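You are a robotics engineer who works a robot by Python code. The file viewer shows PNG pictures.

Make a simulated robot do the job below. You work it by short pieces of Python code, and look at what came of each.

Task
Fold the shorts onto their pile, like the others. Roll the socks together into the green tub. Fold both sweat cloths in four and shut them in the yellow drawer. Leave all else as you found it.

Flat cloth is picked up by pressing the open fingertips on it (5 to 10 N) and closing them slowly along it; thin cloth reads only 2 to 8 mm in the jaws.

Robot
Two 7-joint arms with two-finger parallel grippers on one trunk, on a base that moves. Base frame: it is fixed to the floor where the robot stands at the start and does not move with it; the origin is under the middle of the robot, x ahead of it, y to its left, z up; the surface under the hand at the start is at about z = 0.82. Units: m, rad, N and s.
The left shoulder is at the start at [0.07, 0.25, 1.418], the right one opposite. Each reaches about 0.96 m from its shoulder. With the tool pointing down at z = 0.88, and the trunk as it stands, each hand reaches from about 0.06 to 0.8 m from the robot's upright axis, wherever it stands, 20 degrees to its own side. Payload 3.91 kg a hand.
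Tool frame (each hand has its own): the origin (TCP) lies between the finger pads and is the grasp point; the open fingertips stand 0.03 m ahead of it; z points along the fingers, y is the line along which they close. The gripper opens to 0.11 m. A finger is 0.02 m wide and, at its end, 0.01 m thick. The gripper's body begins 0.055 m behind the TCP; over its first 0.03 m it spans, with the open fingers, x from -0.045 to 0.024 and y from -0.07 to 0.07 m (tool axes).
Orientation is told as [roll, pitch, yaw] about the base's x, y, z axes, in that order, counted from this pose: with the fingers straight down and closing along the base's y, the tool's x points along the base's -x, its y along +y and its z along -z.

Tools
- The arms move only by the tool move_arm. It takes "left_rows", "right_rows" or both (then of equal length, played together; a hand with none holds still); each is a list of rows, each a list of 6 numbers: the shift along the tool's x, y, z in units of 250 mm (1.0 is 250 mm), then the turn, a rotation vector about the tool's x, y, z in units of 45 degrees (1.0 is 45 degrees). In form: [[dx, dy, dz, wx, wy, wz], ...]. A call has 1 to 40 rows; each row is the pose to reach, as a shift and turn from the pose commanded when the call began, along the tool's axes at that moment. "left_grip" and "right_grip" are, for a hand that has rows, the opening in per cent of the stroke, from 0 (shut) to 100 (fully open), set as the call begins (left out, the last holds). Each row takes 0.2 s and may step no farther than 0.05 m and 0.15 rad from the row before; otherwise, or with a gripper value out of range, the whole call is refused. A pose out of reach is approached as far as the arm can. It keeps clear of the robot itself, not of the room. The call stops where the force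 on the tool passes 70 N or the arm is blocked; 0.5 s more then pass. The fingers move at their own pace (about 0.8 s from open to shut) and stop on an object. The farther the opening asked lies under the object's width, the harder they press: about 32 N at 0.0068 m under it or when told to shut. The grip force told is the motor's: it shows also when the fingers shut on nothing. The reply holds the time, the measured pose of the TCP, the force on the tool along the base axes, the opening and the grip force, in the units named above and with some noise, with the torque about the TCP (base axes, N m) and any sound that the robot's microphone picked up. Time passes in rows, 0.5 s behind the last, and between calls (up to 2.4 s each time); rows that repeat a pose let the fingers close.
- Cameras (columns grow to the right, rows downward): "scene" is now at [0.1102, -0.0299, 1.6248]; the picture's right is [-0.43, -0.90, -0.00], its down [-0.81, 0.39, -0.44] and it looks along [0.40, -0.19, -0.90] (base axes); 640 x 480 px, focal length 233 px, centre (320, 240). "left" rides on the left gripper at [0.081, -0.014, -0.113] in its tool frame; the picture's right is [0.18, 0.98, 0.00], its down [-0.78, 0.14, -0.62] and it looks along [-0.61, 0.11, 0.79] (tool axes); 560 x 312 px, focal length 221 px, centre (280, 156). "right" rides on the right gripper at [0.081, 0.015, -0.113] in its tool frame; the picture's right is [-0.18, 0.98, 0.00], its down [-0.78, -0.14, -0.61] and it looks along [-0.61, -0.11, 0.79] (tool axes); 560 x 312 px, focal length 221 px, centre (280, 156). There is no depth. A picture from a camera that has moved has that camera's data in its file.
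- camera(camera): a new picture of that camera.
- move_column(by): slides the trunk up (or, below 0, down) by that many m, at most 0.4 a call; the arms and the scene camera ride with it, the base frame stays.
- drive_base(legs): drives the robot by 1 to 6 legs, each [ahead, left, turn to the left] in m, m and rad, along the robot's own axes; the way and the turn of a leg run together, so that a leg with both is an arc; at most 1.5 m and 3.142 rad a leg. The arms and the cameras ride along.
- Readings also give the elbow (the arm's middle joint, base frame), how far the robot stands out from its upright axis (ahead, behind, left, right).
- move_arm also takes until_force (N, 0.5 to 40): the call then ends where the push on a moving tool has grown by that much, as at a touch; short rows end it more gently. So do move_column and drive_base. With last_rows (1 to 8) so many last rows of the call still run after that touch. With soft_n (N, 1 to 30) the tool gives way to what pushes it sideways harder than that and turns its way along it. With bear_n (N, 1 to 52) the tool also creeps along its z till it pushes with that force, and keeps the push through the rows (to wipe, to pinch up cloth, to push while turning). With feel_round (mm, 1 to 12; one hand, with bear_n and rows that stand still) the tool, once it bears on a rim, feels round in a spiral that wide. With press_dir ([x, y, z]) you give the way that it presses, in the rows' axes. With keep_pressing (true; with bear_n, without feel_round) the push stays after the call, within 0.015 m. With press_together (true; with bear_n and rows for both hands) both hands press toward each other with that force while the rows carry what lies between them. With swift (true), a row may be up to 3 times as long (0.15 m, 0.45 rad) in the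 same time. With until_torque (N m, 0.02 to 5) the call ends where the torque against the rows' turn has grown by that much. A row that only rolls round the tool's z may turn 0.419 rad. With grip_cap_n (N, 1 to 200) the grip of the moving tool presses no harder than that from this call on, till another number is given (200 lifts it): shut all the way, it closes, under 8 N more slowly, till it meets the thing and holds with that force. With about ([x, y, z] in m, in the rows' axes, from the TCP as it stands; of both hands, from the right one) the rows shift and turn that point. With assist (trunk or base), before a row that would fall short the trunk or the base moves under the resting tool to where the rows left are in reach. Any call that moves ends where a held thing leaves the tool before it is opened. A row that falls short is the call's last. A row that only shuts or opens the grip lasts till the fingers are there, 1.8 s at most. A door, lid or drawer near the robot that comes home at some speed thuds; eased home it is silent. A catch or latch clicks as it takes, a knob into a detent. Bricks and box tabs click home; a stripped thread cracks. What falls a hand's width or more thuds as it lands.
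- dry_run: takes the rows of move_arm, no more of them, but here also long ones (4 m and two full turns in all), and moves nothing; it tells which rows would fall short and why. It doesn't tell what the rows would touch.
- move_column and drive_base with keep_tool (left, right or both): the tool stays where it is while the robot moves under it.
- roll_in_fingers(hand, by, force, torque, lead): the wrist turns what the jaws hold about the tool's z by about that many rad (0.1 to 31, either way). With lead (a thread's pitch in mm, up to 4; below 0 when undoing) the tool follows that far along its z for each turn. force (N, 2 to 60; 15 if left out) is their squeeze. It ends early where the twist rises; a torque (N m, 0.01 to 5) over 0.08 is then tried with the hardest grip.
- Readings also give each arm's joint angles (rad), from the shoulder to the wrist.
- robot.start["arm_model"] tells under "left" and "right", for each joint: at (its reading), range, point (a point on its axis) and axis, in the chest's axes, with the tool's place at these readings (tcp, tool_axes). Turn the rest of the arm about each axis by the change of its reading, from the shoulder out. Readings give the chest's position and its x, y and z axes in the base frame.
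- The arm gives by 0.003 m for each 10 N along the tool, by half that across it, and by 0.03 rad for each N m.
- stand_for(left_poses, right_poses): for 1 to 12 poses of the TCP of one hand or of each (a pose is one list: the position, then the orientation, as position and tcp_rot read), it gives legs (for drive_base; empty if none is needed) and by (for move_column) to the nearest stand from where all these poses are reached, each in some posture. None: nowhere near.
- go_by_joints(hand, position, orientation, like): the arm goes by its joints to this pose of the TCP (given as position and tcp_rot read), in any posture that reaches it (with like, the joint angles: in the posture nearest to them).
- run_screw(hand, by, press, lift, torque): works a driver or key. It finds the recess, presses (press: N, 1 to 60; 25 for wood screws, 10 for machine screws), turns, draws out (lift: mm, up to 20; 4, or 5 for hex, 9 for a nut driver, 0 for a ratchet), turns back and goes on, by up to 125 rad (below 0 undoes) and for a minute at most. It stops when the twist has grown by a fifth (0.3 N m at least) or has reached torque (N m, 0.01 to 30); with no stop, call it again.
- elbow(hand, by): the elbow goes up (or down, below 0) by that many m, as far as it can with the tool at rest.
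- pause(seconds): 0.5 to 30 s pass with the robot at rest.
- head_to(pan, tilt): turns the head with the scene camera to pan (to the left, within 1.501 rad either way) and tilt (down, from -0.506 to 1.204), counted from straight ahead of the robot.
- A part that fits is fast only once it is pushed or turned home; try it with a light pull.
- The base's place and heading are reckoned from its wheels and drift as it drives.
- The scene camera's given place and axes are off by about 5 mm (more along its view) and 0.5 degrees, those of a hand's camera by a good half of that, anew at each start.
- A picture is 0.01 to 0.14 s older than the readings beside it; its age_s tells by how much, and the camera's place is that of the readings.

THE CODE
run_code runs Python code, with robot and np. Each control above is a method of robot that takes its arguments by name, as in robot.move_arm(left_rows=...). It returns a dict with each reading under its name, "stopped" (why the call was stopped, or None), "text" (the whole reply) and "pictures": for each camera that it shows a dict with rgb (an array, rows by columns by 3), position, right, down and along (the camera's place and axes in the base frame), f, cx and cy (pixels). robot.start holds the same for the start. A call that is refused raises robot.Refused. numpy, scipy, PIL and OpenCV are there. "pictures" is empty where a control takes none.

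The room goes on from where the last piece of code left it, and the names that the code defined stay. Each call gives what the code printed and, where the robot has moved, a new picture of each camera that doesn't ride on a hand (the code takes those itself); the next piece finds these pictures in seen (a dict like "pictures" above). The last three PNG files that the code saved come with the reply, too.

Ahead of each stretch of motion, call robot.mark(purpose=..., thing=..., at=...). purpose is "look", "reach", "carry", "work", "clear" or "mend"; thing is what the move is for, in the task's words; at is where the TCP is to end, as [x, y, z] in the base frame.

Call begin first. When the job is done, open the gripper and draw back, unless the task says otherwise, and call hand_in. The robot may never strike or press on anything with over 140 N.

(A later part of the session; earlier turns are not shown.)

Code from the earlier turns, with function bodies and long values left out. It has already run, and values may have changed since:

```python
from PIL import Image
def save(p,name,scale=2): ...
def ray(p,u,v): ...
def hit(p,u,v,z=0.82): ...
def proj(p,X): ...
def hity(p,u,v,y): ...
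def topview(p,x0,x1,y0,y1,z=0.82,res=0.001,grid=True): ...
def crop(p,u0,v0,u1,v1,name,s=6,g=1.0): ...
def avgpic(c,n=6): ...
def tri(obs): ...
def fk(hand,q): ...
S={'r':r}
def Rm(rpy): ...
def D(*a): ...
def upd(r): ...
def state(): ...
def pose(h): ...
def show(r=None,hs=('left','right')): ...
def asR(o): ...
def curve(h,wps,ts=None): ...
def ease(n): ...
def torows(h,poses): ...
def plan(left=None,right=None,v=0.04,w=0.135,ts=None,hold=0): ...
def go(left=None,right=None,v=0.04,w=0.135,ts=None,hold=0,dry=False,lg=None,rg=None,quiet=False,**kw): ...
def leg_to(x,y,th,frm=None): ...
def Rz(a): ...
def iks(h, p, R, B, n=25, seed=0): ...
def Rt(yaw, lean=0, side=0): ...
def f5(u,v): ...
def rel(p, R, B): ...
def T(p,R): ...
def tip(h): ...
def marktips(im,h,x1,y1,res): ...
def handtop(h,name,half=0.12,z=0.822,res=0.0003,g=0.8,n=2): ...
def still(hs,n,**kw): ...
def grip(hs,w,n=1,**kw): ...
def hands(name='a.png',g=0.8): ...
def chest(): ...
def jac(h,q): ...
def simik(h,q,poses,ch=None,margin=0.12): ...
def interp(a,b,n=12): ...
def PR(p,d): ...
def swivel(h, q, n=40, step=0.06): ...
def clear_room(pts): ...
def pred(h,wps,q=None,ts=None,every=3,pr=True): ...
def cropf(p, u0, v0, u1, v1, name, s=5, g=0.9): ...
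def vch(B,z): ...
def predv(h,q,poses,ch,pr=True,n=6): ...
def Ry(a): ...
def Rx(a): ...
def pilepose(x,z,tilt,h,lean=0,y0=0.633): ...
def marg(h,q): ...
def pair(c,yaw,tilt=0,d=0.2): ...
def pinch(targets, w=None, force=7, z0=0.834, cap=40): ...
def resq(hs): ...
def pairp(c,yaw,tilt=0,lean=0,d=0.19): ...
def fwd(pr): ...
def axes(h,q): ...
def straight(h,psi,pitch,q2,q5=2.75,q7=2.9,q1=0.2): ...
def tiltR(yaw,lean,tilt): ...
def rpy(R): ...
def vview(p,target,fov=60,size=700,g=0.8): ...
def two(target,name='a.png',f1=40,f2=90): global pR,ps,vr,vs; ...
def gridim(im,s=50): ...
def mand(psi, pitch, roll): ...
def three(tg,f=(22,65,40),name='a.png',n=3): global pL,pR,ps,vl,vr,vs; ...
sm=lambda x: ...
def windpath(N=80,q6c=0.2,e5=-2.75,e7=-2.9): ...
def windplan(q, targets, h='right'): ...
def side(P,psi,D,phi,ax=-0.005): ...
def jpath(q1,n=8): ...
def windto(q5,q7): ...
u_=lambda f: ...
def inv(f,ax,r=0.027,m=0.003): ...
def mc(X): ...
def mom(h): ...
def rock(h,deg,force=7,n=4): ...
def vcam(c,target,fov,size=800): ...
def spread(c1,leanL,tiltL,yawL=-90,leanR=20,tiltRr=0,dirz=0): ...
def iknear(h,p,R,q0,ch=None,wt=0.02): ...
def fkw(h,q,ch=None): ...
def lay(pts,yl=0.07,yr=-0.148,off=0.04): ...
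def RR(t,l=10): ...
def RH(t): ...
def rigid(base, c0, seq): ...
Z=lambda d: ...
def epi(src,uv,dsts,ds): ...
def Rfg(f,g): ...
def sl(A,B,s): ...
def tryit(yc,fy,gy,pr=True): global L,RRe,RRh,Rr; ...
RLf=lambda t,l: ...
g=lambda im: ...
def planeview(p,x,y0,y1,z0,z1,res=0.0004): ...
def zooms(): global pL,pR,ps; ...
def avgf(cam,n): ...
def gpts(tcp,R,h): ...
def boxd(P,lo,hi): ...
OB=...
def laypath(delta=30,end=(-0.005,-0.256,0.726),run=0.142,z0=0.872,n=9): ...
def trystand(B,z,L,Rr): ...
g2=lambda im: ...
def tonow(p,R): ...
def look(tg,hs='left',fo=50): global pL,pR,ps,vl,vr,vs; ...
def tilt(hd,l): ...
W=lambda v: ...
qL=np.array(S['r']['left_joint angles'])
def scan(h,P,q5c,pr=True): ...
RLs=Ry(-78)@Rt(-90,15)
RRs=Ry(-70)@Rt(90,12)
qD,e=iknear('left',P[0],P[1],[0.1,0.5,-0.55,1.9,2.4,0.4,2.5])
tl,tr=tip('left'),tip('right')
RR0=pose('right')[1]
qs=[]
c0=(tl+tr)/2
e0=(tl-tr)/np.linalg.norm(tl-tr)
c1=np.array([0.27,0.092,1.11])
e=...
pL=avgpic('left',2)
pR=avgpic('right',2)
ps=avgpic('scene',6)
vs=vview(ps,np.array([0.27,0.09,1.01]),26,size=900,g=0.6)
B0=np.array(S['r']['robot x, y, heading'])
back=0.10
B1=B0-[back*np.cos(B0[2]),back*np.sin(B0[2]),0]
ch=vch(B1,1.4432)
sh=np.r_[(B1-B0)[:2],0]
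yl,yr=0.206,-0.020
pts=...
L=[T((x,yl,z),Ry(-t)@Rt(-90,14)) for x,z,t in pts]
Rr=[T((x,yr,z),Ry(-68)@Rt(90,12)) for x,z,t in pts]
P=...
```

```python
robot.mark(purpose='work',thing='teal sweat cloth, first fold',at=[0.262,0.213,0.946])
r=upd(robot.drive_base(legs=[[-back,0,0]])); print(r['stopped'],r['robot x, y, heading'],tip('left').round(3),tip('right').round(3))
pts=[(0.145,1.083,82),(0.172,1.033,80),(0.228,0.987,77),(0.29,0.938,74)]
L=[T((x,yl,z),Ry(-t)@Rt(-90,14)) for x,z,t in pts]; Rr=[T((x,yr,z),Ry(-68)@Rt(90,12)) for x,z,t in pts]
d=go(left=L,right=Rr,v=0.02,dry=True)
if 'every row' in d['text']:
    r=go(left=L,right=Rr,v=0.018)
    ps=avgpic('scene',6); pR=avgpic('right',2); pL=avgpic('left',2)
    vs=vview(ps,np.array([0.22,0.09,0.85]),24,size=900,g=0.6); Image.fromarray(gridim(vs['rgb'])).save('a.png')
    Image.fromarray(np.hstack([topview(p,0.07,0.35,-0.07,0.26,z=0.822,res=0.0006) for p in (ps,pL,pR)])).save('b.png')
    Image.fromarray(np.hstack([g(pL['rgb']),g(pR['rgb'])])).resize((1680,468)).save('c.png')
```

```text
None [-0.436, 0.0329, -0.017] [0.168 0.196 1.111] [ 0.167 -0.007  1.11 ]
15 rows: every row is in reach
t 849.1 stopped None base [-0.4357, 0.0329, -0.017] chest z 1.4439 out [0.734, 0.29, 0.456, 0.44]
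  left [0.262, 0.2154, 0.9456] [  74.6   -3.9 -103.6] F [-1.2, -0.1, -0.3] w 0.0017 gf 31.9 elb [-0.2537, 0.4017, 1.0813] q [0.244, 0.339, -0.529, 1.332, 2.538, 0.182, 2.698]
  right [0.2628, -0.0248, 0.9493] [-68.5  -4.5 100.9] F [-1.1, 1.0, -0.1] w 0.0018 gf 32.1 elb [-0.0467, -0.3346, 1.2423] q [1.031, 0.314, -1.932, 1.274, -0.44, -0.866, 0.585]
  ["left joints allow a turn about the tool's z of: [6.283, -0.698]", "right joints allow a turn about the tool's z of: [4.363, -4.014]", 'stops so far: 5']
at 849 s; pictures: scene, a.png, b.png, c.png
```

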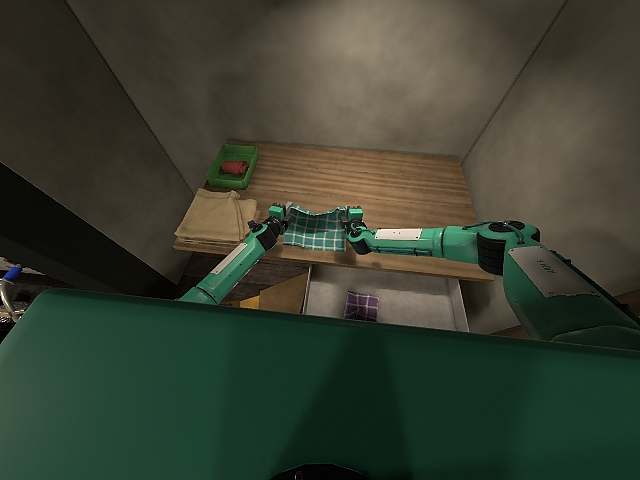

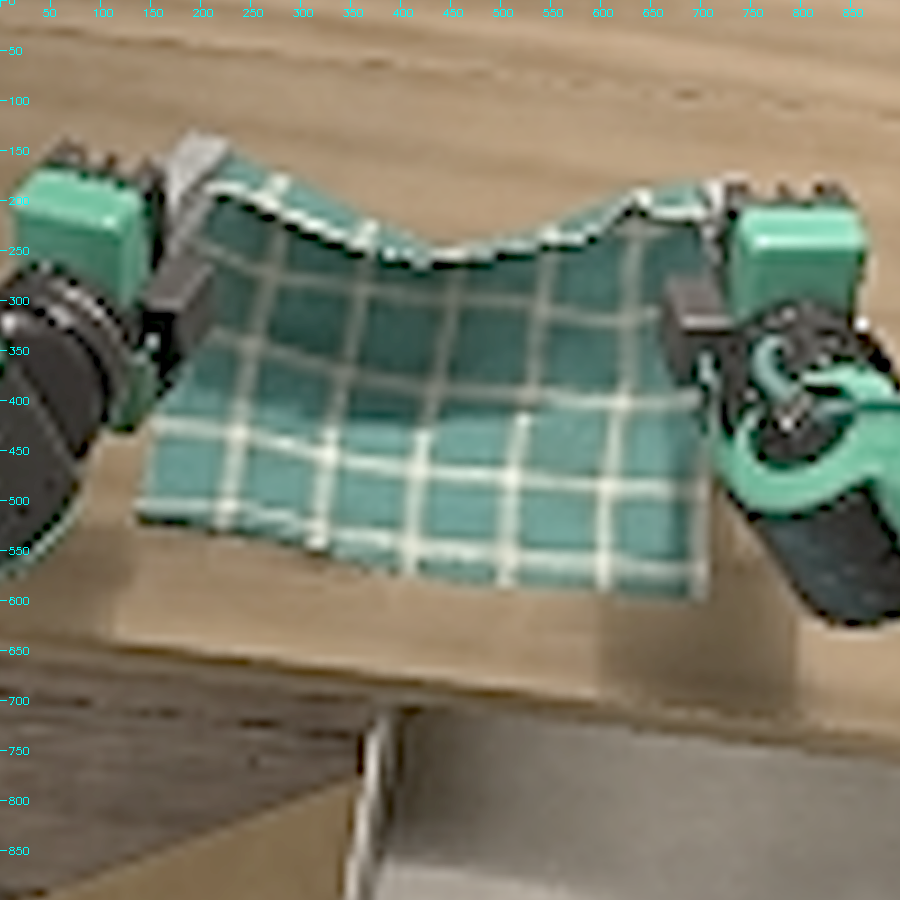

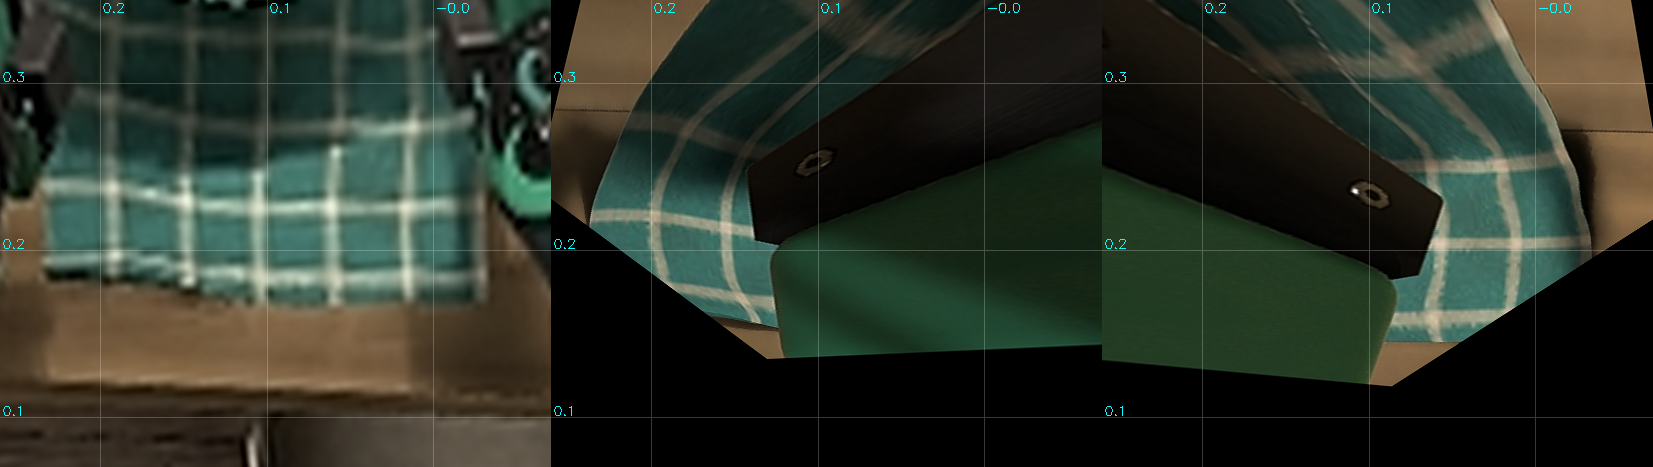

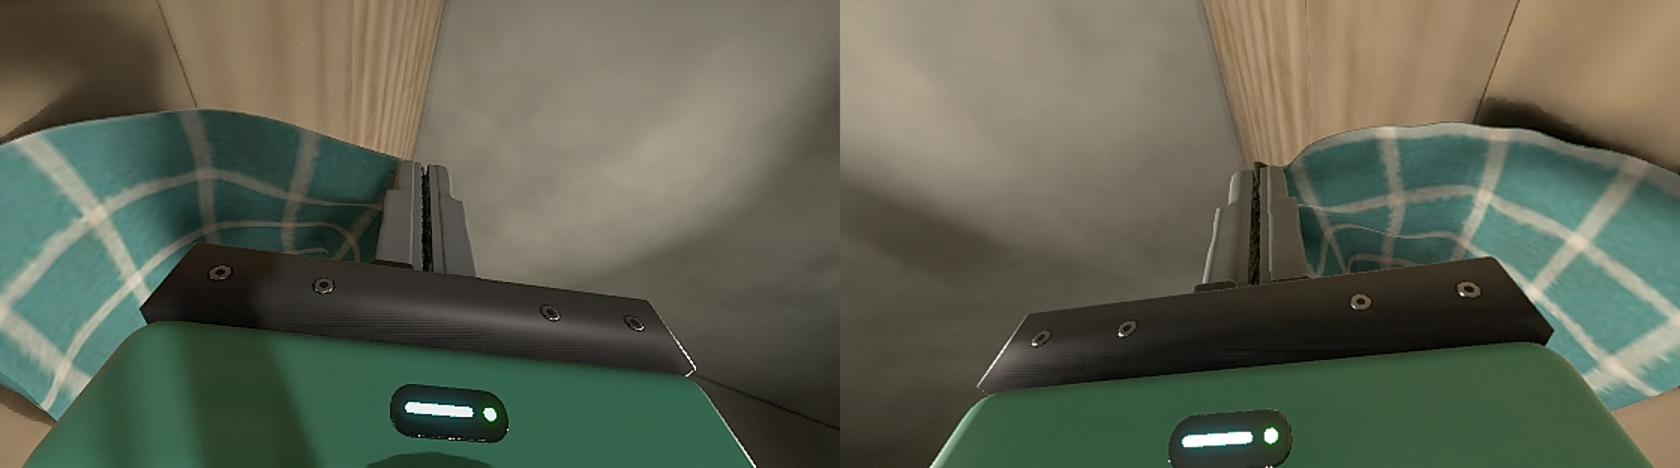

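```python
pts1=[(0.25,1.0,78),(0.19,1.07,85),(0.12,1.098,90),(0.072,1.08,94),(0.068,1.04,93)]
pts2=[(0.12,1.033,88),(0.175,1.013,82),(0.235,0.98,77),(0.295,0.938,74)]
mk=lambda pts:([T((x,yl+0.002,z),Ry(-t)@Rt(-90,14)) for x,z,t in pts],[T((x,yr-0.002,z),Ry(-68)@Rt(90,12)) for x,z,t in pts])
L,Rr=mk(pts1+pts2)
a=pred('left',L,every=3); b=pred('right',Rr,every=6); print(min(clear_room(x[1]) for x in b))
go(left=L,right=Rr,dry=True)
```

```text
left [0.267 0.215 0.946] q [ 0.27  0.33 -0.54  1.31  2.54  0.19  2.7 ] elb [-0.24  0.4   1.08] gap 0.841 err 0.000 0.000
   right [ 0.268 -0.028  0.949] q [ 1.03  0.31 -1.93  1.25 -0.44 -0.84  0.59] elb [-0.04 -0.33  1.24] gap 0.186 err 0.000 0.000
0.18578151538799537
1 rows: every row is in reach
at 849 s; pictures: scene
```

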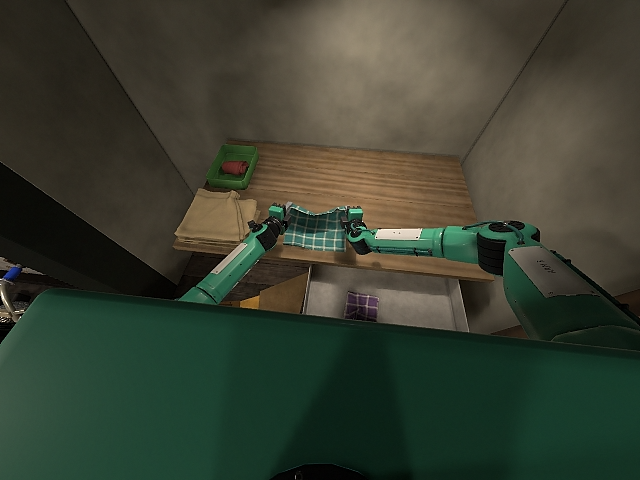

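```python
L1,R1=mk(pts1); L2,R2=mk(pts2); ch=chest()
a=predv('left',S['r']['left_joint angles'],[pose('left')]+L1+L2,ch); b=predv('right',S['r']['right_joint angles'],[pose('right')]+R1+R2,ch,pr=False); print(min(clear_room(x[1]) for x in b))
print(robot.dry_run(left_rows=torows('left',L1+L2),right_rows=torows('right',R1+R2))['text'])
```

```text
left [0.222 0.215 1.006] q [ 0.16  0.42 -0.54  1.59  2.55  0.3   2.68] elb [-0.28  0.43  1.08] mingap 0.841 err 0.000 0.000
   left [0.161 0.215 1.073] q [-0.01  0.45 -0.45  1.87  2.46  0.34  2.67] elb [-0.34  0.45  1.08] mingap 0.841 err 0.000 0.000
   left [0.091 0.215 1.098] q [-0.23  0.38 -0.33  2.04  2.29  0.26  2.68] elb [-0.42  0.43  1.08] mingap 0.841 err 0.000 0.000
   left [0.043 0.215 1.078] q [-0.42  0.11 -0.12  2.04  2.1  -0.08  2.65] elb [-0.51  0.33  1.07] mingap 0.841 err 0.000 0.000
   left [0.039 0.215 1.038] q [-0.44  0.   -0.04  1.94  2.1  -0.22  2.58] elb [-0.51  0.28  1.07] mingap 0.837 err 0.000 0.000
   left [0.091 0.215 1.034] q [-0.27  0.23 -0.23  1.89  2.14  0.07  2.74] elb [-0.45  0.37  1.06] mingap 0.841 err 0.000 0.000
   left [0.146 0.215 1.017] q [-0.07  0.4  -0.43  1.78  2.34  0.26  2.76] elb [-0.37  0.43  1.07] mingap 0.841 err 0.000 0.000
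   left [0.207 0.215 0.987] q [ 0.13  0.42 -0.54  1.59  2.48  0.29  2.76] elb [-0.3   0.43  1.08] mingap 0.841 err 0.000 0.000
   left [0.267 0.215 0.946] q [ 0.27  0.35 -0.56  1.31  2.49  0.2   2.77] elb [-0.24  0.4   1.08] mingap 0.841 err 0.000 0.000
0.09806783151436309
every row is in reach
at 849 s; pictures: scene
```

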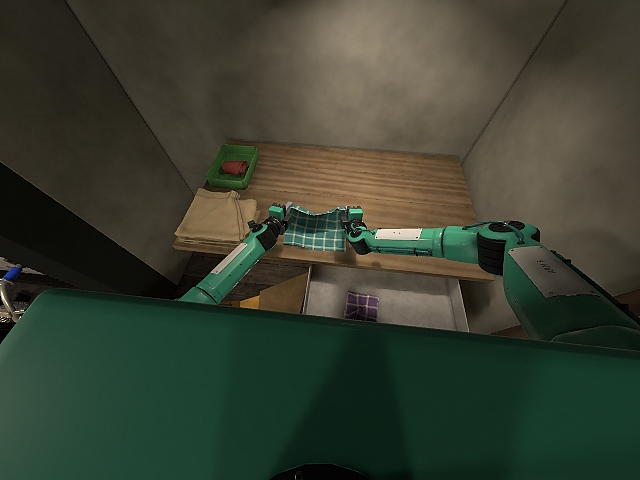

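```python
robot.mark(purpose='mend',thing='teal sweat cloth, free edge turned under',at=[float(x) for x in L1[-1][0]])
r=go(left=L1,right=R1,v=0.03,hold=2,quiet=True); print(r['stopped'],tip('left').round(3),tip('right').round(3))
ps=avgpic('scene',3); v0=vview(ps,np.array([0.08,0.09,0.9]),26,size=700,g=0.6)
if not r['stopped']:
    robot.mark(purpose='work',thing='teal sweat cloth, first fold',at=[float(x) for x in L2[-1][0]])
    r=go(left=L2,right=R2,v=0.018)
ps=avgpic('scene',6); pR=avgpic('right',2); pL=avgpic('left',2)
vs=vview(ps,np.array([0.22,0.09,0.85]),24,size=700,g=0.6); Image.fromarray(np.hstack([v0['rgb'],gridim(vs['rgb'])])).save('a.png')
Image.fromarray(np.hstack([topview(p,0.07,0.35,-0.07,0.26,z=0.822,res=0.0006) for p in (ps,pL,pR)])).save('b.png')
```

```text
None [0.067 0.207 1.041] [ 0.067 -0.024  1.039]
t 857.7 stopped None base [-0.4357, 0.0329, -0.017] chest z 1.4436 out [0.741, 0.29, 0.454, 0.439]
  left [0.268, 0.2134, 0.9464] [  74.6   -4.1 -103.5] F [1.2, -0.5, -1.3] w 0.0017 gf 32.2 elb [-0.2443, 0.3987, 1.0818] q [0.258, 0.333, -0.531, 1.319, 2.564, 0.18, 2.672]
  right [0.2704, -0.0292, 0.9489] [-68.5  -4.5 101.4] F [-0.3, 0.0, -0.7] w 0.0018 gf 32.0 elb [-0.0416, -0.331, 1.2444] q [1.047, 0.311, -1.95, 1.253, -0.438, -0.841, 0.606]
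  ["left joints allow a turn about the tool's z of: [6.283, -0.698]", "right joints allow a turn about the tool's z of: [4.363, -4.014]", 'stops so far: 5']
at 858 s; pictures: scene, a.png, b.png
```

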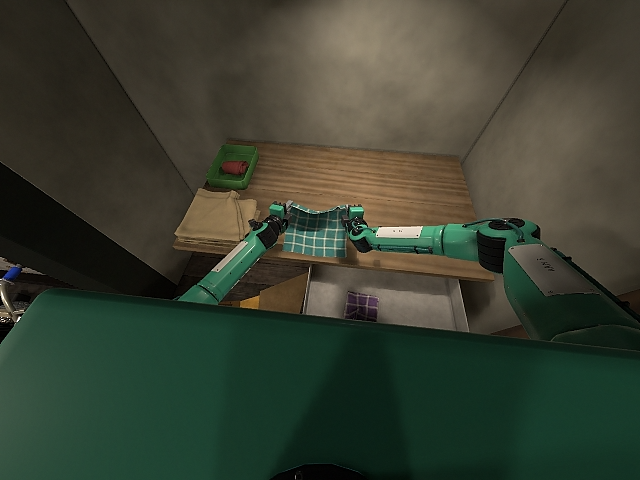

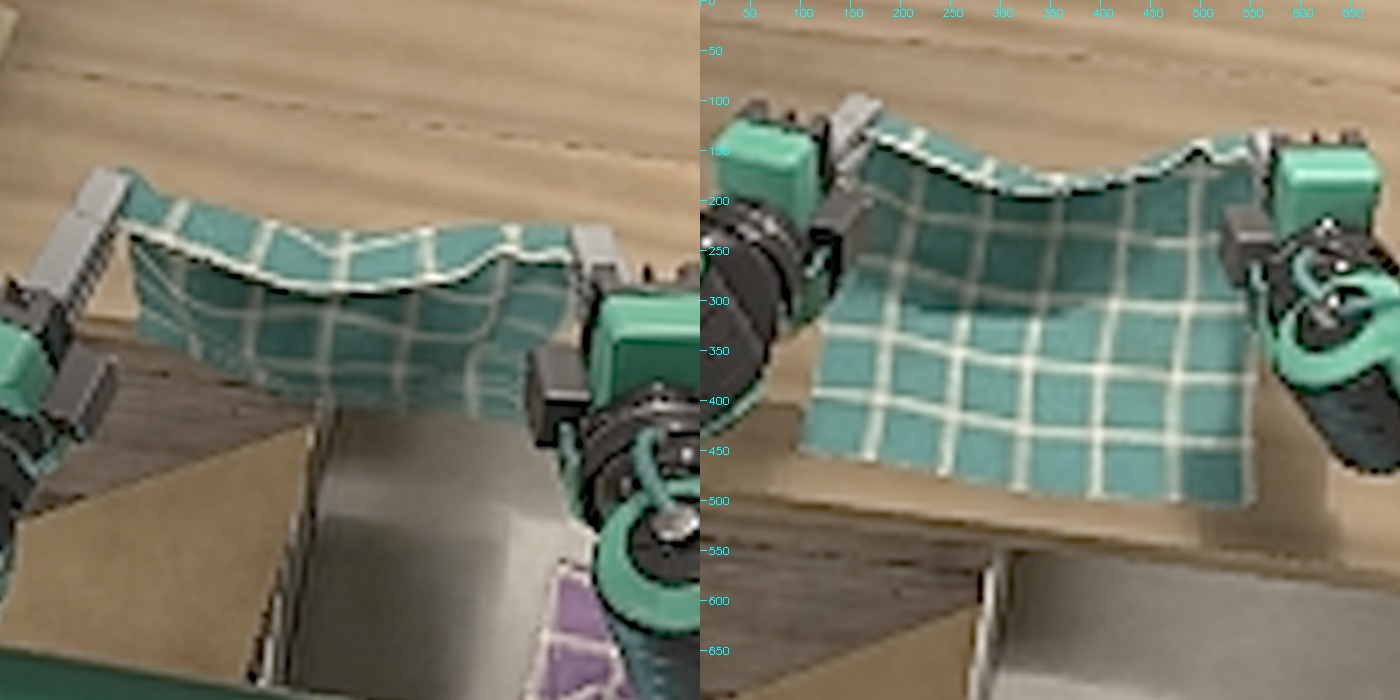

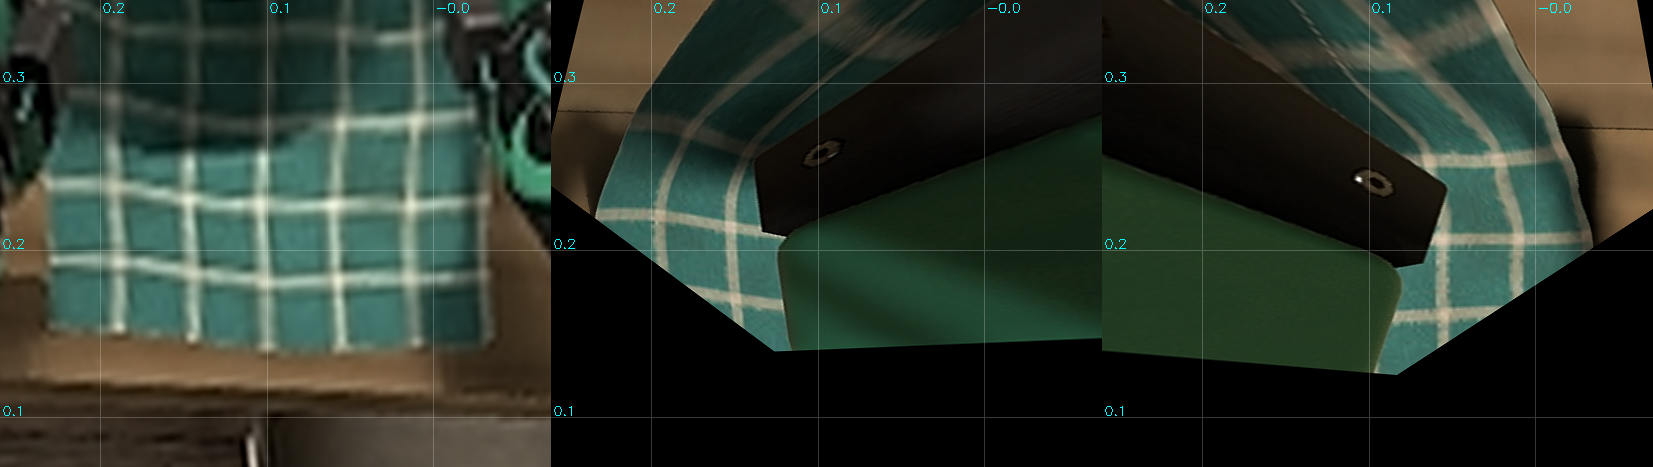

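```python
Q=Z(-2.5)
L=[T((0.265,0.210,0.927),Ry(-73)@Rt(-90,14)),T((0.218,0.212,0.905),Q@Ry(-72)@Rt(-90,13)),T((0.18,0.213,0.873),Q@Ry(-72)@Rt(-90,12)),T((0.159,0.214,0.841),Q@Ry(-72)@Rt(-90,11))]
Rr=[T((0.26,-0.023,0.927),Ry(-68)@Rt(90,12)),T((0.21,-0.023,0.905),Ry(-68)@Rt(90,12)),T((0.169,-0.022,0.873),Ry(-68)@Rt(90,11)),T((0.148,-0.022,0.841),Ry(-68)@Rt(90,10))]
print([round(boxd(gpts(*w,'left'),*OB['table']),3) for w in L],[round(boxd(gpts(*w,'right'),*OB['table']),3) for w in Rr])
OB['lwall']=((-0.17,0.105,0.68),(0.1,0.122,0.787)); print([round(boxd(gpts(*w,'left'),*OB['lwall']),3) for w in L])
d=go(left=L,right=Rr,v=0.018,w=0.09,dry=True)
if 'every row' in d['text']:
    robot.mark(purpose='work',thing='teal sweat cloth, first fold',at=[float(x) for x in L[-1][0]])
    r=go(left=L,right=Rr,v=0.016,w=0.09)
    ps=avgpic('scene',6); pR=avgpic('right',3); pL=avgpic('left',3)
    vs=vview(ps,np.array([0.19,0.09,0.83]),22,size=900,g=0.6); Image.fromarray(gridim(vs['rgb'])).save('a.png')
    Image.fromarray(np.hstack([gridim(vview(pL,np.array([0.2,0.19,0.83]),60,size=800,g=0.6)['rgb']),gridim(vview(pR,np.array([0.19,0.0,0.83]),60,size=800,g=0.6)['rgb'])])).save('b.png')
```

```text
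[np.float64(0.062), np.float64(0.042), np.float64(0.015), np.float64(0.033)] [np.float64(0.071), np.float64(0.049), np.float64(0.033), np.float64(0.049)]
[np.float64(0.132), np.float64(0.107), np.float64(0.084), np.float64(0.071)]
12 rows: every row is in reach
t 861.1 stopped None base [-0.4357, 0.0329, -0.017] chest z 1.4441 out [0.6, 0.29, 0.373, 0.439]
  left [0.1322, 0.2215, 0.8511] [  72.1   -3.4 -103.1] F [0.4, 0.7, -0.6] w 0.0017 gf 32.3 elb [-0.3803, 0.3366, 1.0485] q [-0.098, 0.154, -0.223, 1.367, 2.339, -0.042, 2.559]
  right [0.1171, -0.0257, 0.8518] [-68.3  -3.7  99.2] F [-0.3, 1.0, -0.1] w 0.0018 gf 32.1 elb [-0.101, -0.3312, 1.1712] q [0.812, 0.309, -2.023, 1.335, -0.623, -1.122, 0.686]
  ["left joints allow a turn about the tool's z of: [6.109, -0.873]", "right joints allow a turn about the tool's z of: [3.665, -4.014]", 'stops so far: 5']
at 861 s; pictures: scene, a.png, b.png
```

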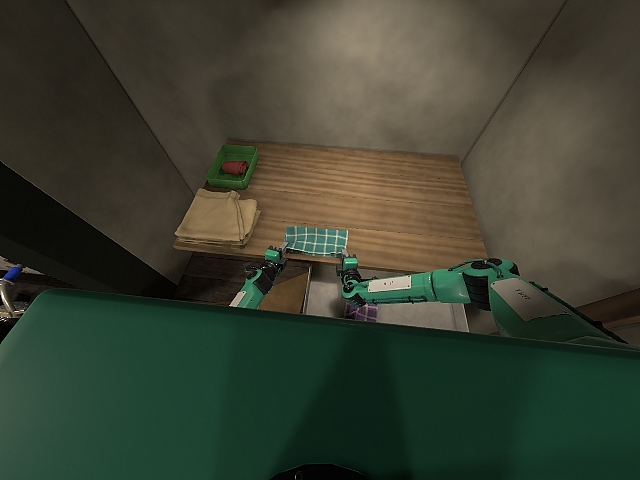

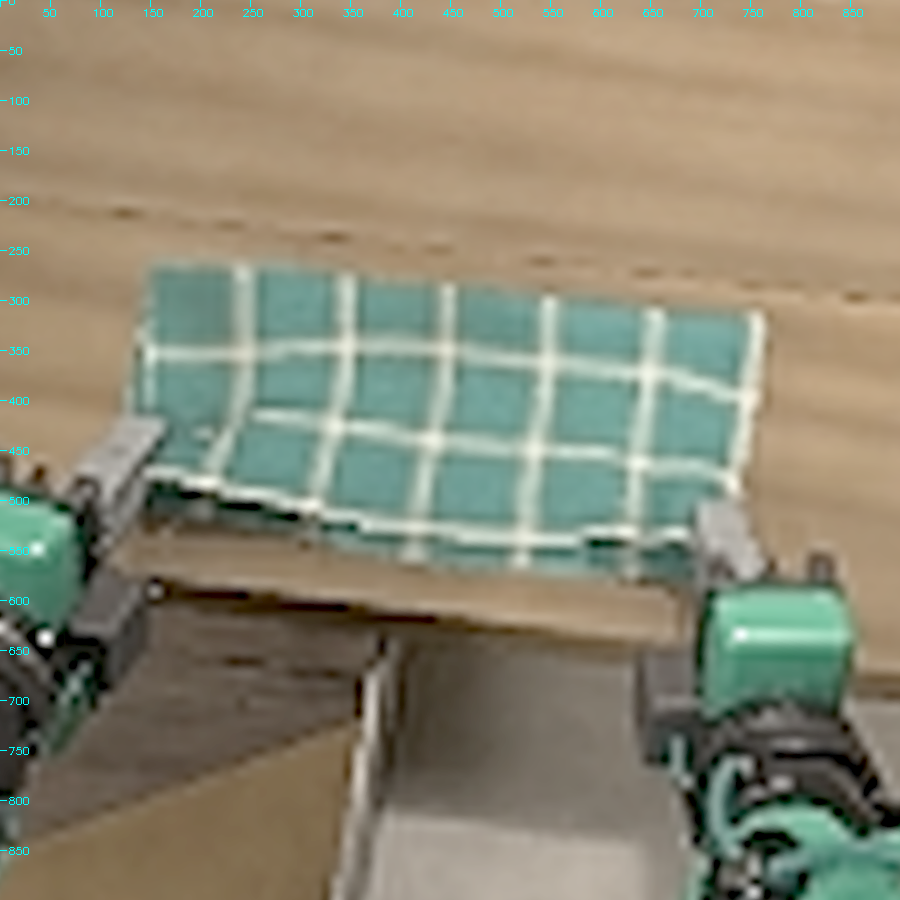

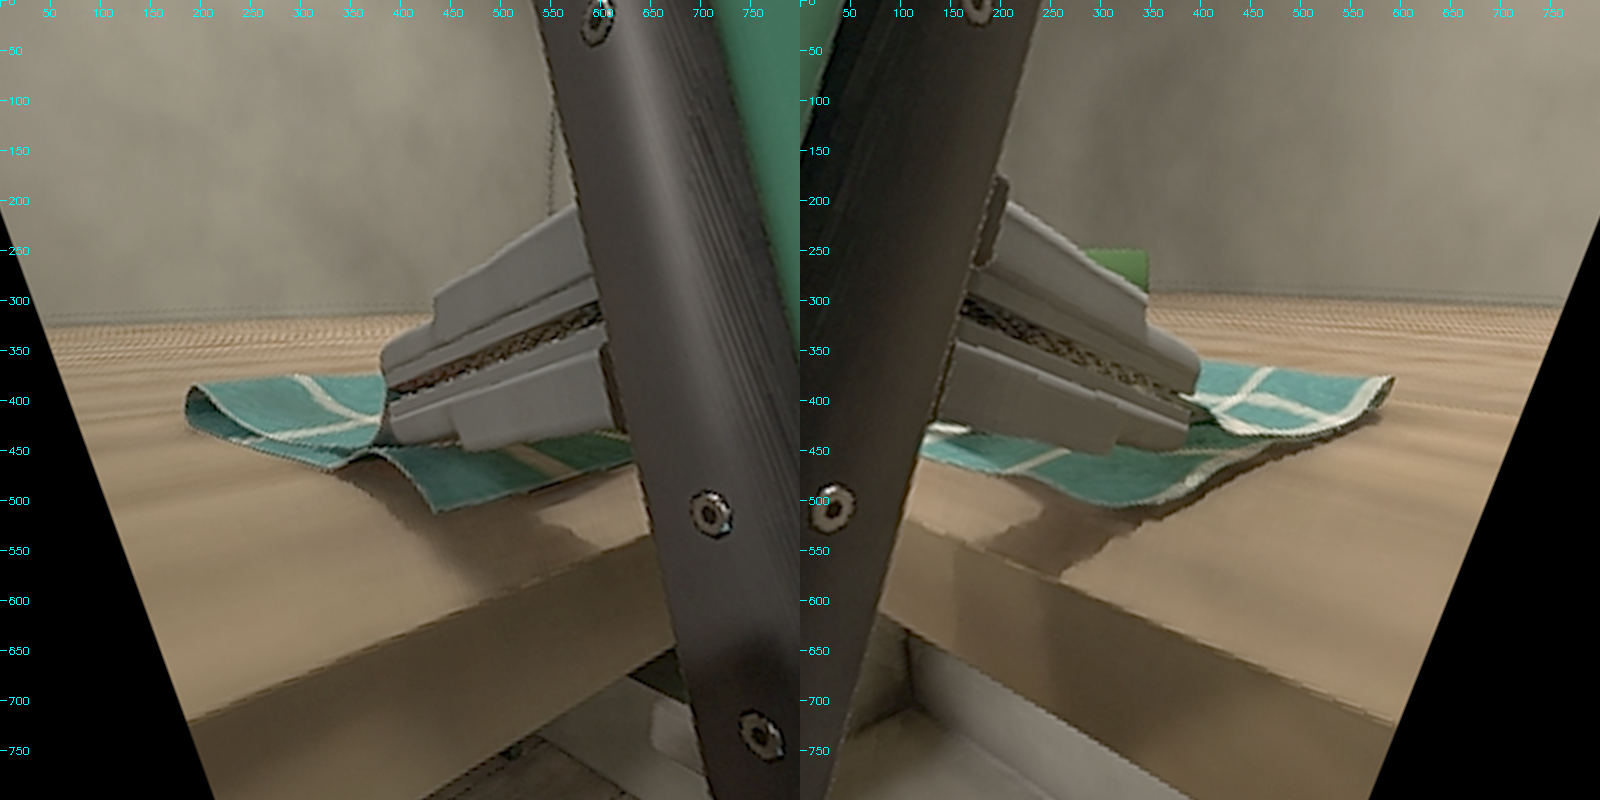

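```python
tl,tr=tip('left'),tip('right'); Rl,Rr_=pose('left')[1],pose('right')[1]
robot.mark(purpose='clear',thing='teal sweat cloth',at=[0.09,0.24,0.88])
r=go(left=[T(tl+[-0.007,0.001,-0.002],Rl)],right=[T(tr+[-0.003,0,-0.002],Rr_)],v=0.004,quiet=True)
r=go(left=[T(tl+[-0.007,0.001,-0.001],Rl)],right=[T(tr+[-0.003,0,-0.001],Rr_)],lg=0.014,rg=0.014,grip_cap_n=200,hold=1,quiet=True)
L=[T(tl+[-0.022,0.014,0.001],Rl),T(tl+[-0.042,0.026,0.012],Rl),T(tl+[-0.05,0.025,0.04],Rl)]
Rr=[T(tr+[-0.018,-0.013,0.001],Rr_),T(tr+[-0.038,-0.024,0.012],Rr_),T(tr+[-0.042,-0.024,0.04],Rr_)]
r=go(left=L,right=Rr,v=0.015)
ps=avgpic('scene',6); pR=avgpic('right',3); pL=avgpic('left',3)
Image.fromarray(topview(ps,0.08,0.32,-0.08,0.28,z=0.824,res=0.0004)).save('a.png')
Image.fromarray(np.hstack([gridim(vview(pL,np.array([0.2,0.19,0.83]),60,size=800,g=0.6)['rgb']),gridim(vview(pR,np.array([0.19,0.0,0.83]),60,size=800,g=0.6)['rgb'])])).save('b.png')
```

```text
t 864.5 stopped None base [-0.4357, 0.0329, -0.017] chest z 1.4444 out [0.55, 0.29, 0.438, 0.483]
  left [0.0809, 0.246, 0.892] [  72.1   -3.4 -103. ] F [0.5, -0.7, -0.5] w 0.0135 gf 0.0 elb [-0.4295, 0.3938, 1.0654] q [-0.236, 0.304, -0.286, 1.616, 2.4, 0.077, 2.616]
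  right [0.075, -0.0511, 0.8915] [-68.3  -3.7  99.2] F [-0.2, 0.6, -0.5] w 0.0138 gf 0.0 elb [-0.1025, -0.3765, 1.1922] q [0.843, 0.426, -2.056, 1.583, -0.623, -1.241, 0.627]
  ["left joints allow a turn about the tool's z of: [6.283, -0.873]", "right joints allow a turn about the tool's z of: [4.538, -4.014]", 'stops so far: 5']
at 864 s; pictures: scene, a.png, b.png
```

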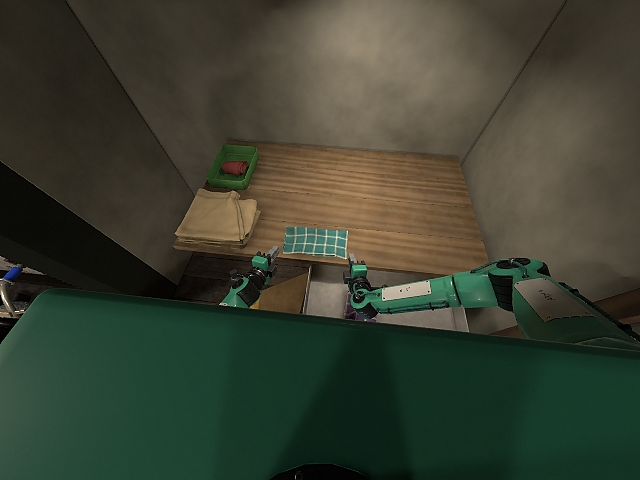

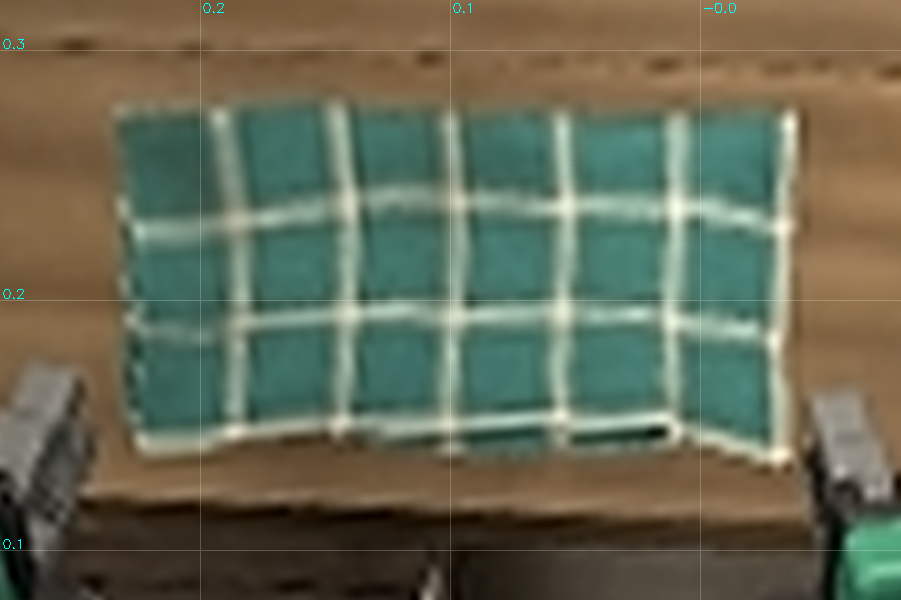

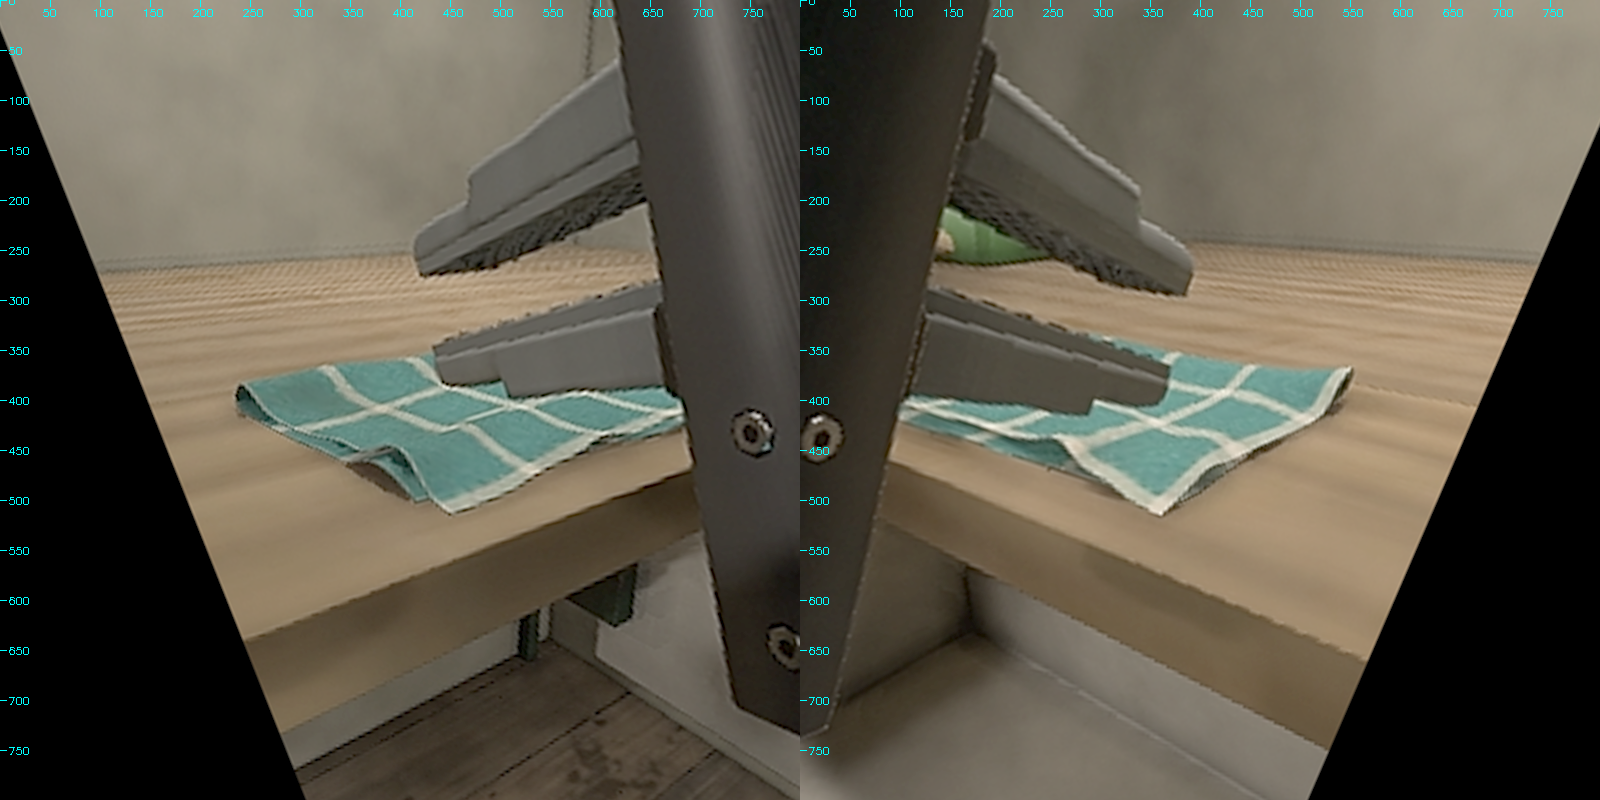

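```python
print(rpy(Rl), )
RLn=Rt(0,25); RRf=Rt(180,0); fw=0.10
L=[T((0.105,0.24,0.92),tilt(-18,68)@Rt(215,0)),T((0.095,0.23,0.94),tilt(-22,58)@Rt(155,0)),T((0.08,0.205,0.94),tilt(-22,47)@Rt(95,0)),T((0.06,0.16,0.925),tilt(-12,34)@Rt(42,0)),T((0.045,0.115,0.895),RLn)]
Rr=[T((0.11,-0.04,0.905),Ry(-55)@Rt(100,8)),T((0.125,-0.02,0.92),Ry(-40)@Rt(118,4)),T((0.138,0.01,0.92),Ry(-25)@Rt(138,0)),T((0.145,0.05,0.91),Ry(-10)@Rt(160,0)),T((0.147,0.09,0.892),RRf)]
a=pred('left',L,every=6); b=pred('right',Rr,every=3); print(min(clear_room(x[1]) for x in b))
pl=plan(L,Rr); print([round(min(boxd(gpts(*w,h),*OB['table']) for w in pl[h]),3) for h in pl])
go(left=L,right=Rr,dry=True)
```

```text
[ 1.259 -0.059 -1.799]
   left [0.081 0.247 0.896] q [-0.23  0.33 -0.32  1.63  2.39  0.1   2.59] elb [-0.43  0.41  1.07] gap 0.872 err 0.000 0.000
   left [0.078 0.248 0.935] q [-0.02  0.73 -0.75  1.79  2.41  0.41  2.21] elb [-0.35  0.54  1.14] gap 0.885 err 0.000 0.000
   left [0.072 0.241 0.955] q [ 0.35  0.92 -1.21  1.89  2.65  0.6   1.51] elb [-0.26  0.59  1.2 ] gap 0.882 err 0.000 0.000
   left [0.064 0.225 0.96 ] q [ 0.91  0.92 -1.87  1.95  2.82  0.76  0.95] elb [-0.16  0.58  1.28] gap 0.864 err 0.000 0.000
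   left [0.053 0.195 0.958] q [ 1.42  0.58 -2.49  1.99  2.86  0.92  0.56] elb [-0.02  0.49  1.38] gap 0.819 err 0.029 0.195
   left [0.04  0.151 0.945] q [ 1.45  0.38 -2.5   2.01  2.86  1.03 -0.25] elb [0.01 0.41 1.38] gap 0.749 err 0.090 0.553
   left [0.032 0.115 0.922] q [ 1.41  0.27 -2.44  1.99  2.86  1.1  -0.85] elb [0.02 0.37 1.37] gap 0.699 err 0.130 0.777
   right [ 0.077 -0.05   0.9  ] q [ 0.88  0.44 -2.05  1.63 -0.54 -1.21  0.55] elb [-0.09 -0.38  1.2 ] gap 0.136 err 0.000 0.000
   right [ 0.095 -0.036  0.935] q [ 1.09  0.41 -2.07  1.74  0.   -1.13  0.13] elb [-0.05 -0.37  1.26] gap 0.146 err 0.000 0.000
   right [ 0.115 -0.009  0.946] q [ 1.27  0.28 -2.13  1.66  0.48 -1.04 -0.29] elb [-0.   -0.32  1.32] gap 0.201 err 0.000 0.000
   right [0.131 0.023 0.946] q [ 1.37  0.14 -2.19  1.49  0.94 -0.91 -0.81] elb [ 0.02 -0.27  1.35] gap 0.259 err 0.000 0.000
   right [0.142 0.059 0.937] q [ 1.36  0.03 -2.18  1.26  1.37 -0.89 -1.48] elb [ 0.02 -0.22  1.35] gap 0.303 err 0.000 0.000
   right [0.147 0.09  0.922] q [ 1.28 -0.06 -2.12  1.04  1.57 -0.97 -1.97] elb [ 0.01 -0.18  1.32] gap 0.338 err 0.000 0.000
0.13297390909071194
[np.float64(0.086), np.float64(0.1)]
36 rows: left hand would fall short: row 23, 24, 25, 26, 27, 28, 29, 30, 31, 32, 33, 34, 35, 36 (row 23: joint 3, 5 at its end (1 is at the shoulder); short by 0.004 m and 0.07 rad; another posture of the arm reaches the last pose; with assist the robot looks for a place from which the rows are in reach)
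at 864 s; pictures: scene
```

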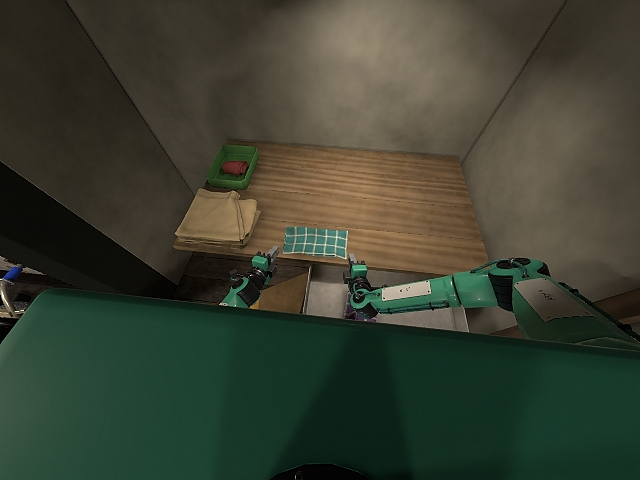

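```python
qL=np.array(S['r']['left_joint angles']); P=T((0.045,0.115,0.895),RLn)
qD,e=iknear('left',P[0],P[1],[0.0,0.3,-0.6,1.7,0.3,-0.8,0.6]); print(qD.round(2),e)
L=[]; p0=tip('left'); p1=np.array([0.045,0.115,0.895])
for s in np.linspace(0,1,8)[1:]:
    q=qL+(qD-qL)*s; q[4]=qL[4]+(qD[4]-qL[4])*(1-(1-s)**1.6); q[5]=qL[5]+(qD[5]-qL[5])*s**1.2
    pq,Rq,_=fkw('left',q); pt=p0+(p1-p0)*s+[0,0.02*np.sin(np.pi*s),0.035*np.sin(np.pi*s)]
    print((pq+0.03*Rq[:,2]).round(3),pt.round(3),Rq[:,2].round(2)); L.append(T(pt,Rq if s<1 else RLn))
a=pred('left',L,every=5)
pl=plan(L,Rr); print([round(min(boxd(gpts(*w,h),*OB['table']) for w in pl[h]),3) for h in pl],[round(min(boxd(gpts(*w,h),*OB['lwall']) for w in pl[h]),3) for h in pl])
go(left=L,right=Rr,dry=True)
```

```text
[ 0.05  0.22 -0.67  1.84 -0.08 -1.41  0.72] 1.878949993862061e-08
[0.114 0.172 0.924] [0.1  0.23 0.9 ] [ 0.89 -0.42 -0.2 ]
[0.098 0.104 0.936] [0.09  0.219 0.914] [ 0.76 -0.6  -0.23]
[0.077 0.062 0.92 ] [0.081 0.205 0.922] [ 0.63 -0.67 -0.4 ]
[0.064 0.054 0.896] [0.072 0.188 0.924] [ 0.54 -0.59 -0.6 ]
[0.061 0.071 0.882] [0.063 0.166 0.919] [ 0.5  -0.41 -0.76]
[0.059 0.096 0.884] [0.054 0.141 0.908] [ 0.48 -0.18 -0.86]
[0.045 0.115 0.895] [0.045 0.115 0.895] [ 0.42 -0.   -0.91]
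   left [0.08  0.246 0.893] q [-0.24  0.3  -0.28  1.61  2.36  0.05  2.58] elb [-0.43  0.39  1.07] gap 0.872 err 0.000 0.000
   left [0.074 0.243 0.904] q [-0.26  0.24 -0.15  1.59  2.05 -0.24  2.19] elb [-0.44  0.38  1.06] gap 0.898 err 0.000 0.000
   left [0.069 0.239 0.916] q [-0.24  0.29 -0.13  1.6   1.87 -0.44  1.78] elb [-0.43  0.39  1.07] gap 0.925 err 0.000 0.000
   left [0.065 0.231 0.929] q [-0.2   0.43 -0.23  1.67  1.62 -0.5   1.51] elb [-0.41  0.45  1.08] gap 0.937 err 0.000 0.000
   left [0.059 0.215 0.94 ] q [-0.12  0.57 -0.38  1.78  1.15 -0.55  1.47] elb [-0.38  0.49  1.1 ] gap 0.918 err 0.000 0.000
   left [0.051 0.189 0.942] q [-0.03  0.57 -0.52  1.89  0.61 -0.79  1.41] elb [-0.35  0.49  1.1 ] gap 0.861 err 0.000 0.000
   left [0.04  0.149 0.935] q [ 0.12  0.51 -0.78  1.92  0.18 -1.14  1.23] elb [-0.3   0.46  1.09] gap 0.767 err 0.000 0.000
   left [0.032 0.115 0.922] q [ 0.27  0.42 -0.98  1.84  0.08 -1.41  1.03] elb [-0.25  0.43  1.09] gap 0.695 err 0.000 0.000
[np.float64(0.07), np.float64(0.1)] [np.float64(0.113), np.float64(0.14)]
35 rows: left hand would fall short: row 24, 25, 26, 27, 28, 29, 30, 31, 32, 33, 34, 35 (row 24: joint 5, 7 at its end (1 is at the shoulder); short by 0.001 m and 2.147 rad; another posture of the arm reaches the last pose; with assist the robot looks for a place from which the rows are in reach)
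at 864 s; pictures: scene
```

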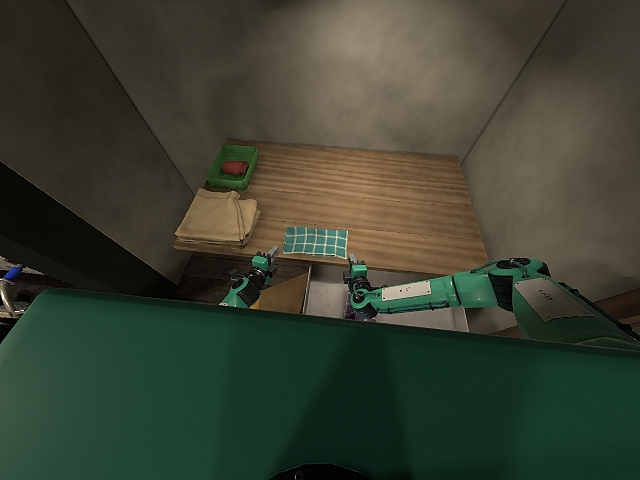

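```python
pl=plan(L,Rr); n=len(pl['left']); k=n//2
robot.mark(purpose='reach',thing='teal sweat cloth, middle line for the second fold',at=[0.147,0.097,0.852])
ok=True
for seg in (slice(0,k),slice(k,n)):
    rows={h+'_rows':torows(h,pl[h][seg]) for h in pl}
    d=robot.dry_run(**rows)['text']
    if 'every row' not in d: print(d); ok=False; break
    r=upd(robot.move_arm(**rows,left_grip=0.055/0.11*100,right_grip=0.055/0.11*100))
    if r['stopped']: ok=False; break
show(r,('left','right'))
if ok:
    r=upd(robot.drive_base(legs=[[fw,0,0]])); show(r,('left','right')); print(tip('left'),tip('right'))
    ps=avgpic('scene',4); pR=avgpic('right',3); pL=avgpic('left',3)
    Image.fromarray(np.hstack([topview(p,0.08,0.32,-0.08,0.28,z=0.824,res=0.0005) for p in (pL,pR)])).save('a.png')
```

```text
t 872.9 stopped None base [-0.4357, 0.0329, -0.017] chest z 1.4448 out [0.694, 0.29, 0.475, 0.314]
  left [0.0297, 0.115, 0.9227] [  0.3 -25.2   0.2] F [-0.1, -0.4, -0.6] w 0.0554 gf 0.0 elb [-0.2591, 0.4227, 1.0867] q [0.243, 0.41, -0.956, 1.857, 0.058, -1.419, 1.018]
  right [0.1501, 0.0903, 0.9232] [ -0.2   0.2 179.9] F [0.0, -0.4, -0.1] w 0.0553 gf 0.0 elb [0.0083, -0.1904, 1.3172] q [1.269, -0.052, -2.082, 1.045, 1.532, -0.993, -1.963]
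  ["left joints allow a turn about the tool's z of: [5.236, -2.269]", "right joints allow a turn about the tool's z of: [4.887, -0.873]", 'stops so far: 5']
t 874.7 stopped None base [-0.3416, 0.0314, -0.014] chest z 1.4442 out [0.694, 0.29, 0.475, 0.314]
  left [0.1294, 0.1128, 0.9239] [  0.2 -24.9   0.1] F [0.5, -0.3, -0.8] w 0.0554 gf 0.0 elb [-0.1604, 0.4199, 1.0852] q [0.243, 0.408, -0.955, 1.855, 0.061, -1.419, 1.016]
  right [0.2485, 0.0886, 0.9233] [ -0.2   0.1 179.7] F [-0.2, -0.1, 0.3] w 0.0553 gf 0.0 elb [0.1081, -0.1881, 1.3125] q [1.269, -0.052, -2.082, 1.047, 1.531, -0.991, -1.962]
  ['stops so far: 5']
[0.142  0.1129 0.8967] [0.2485 0.0887 0.8933]
at 875 s; pictures: scene, a.png
```

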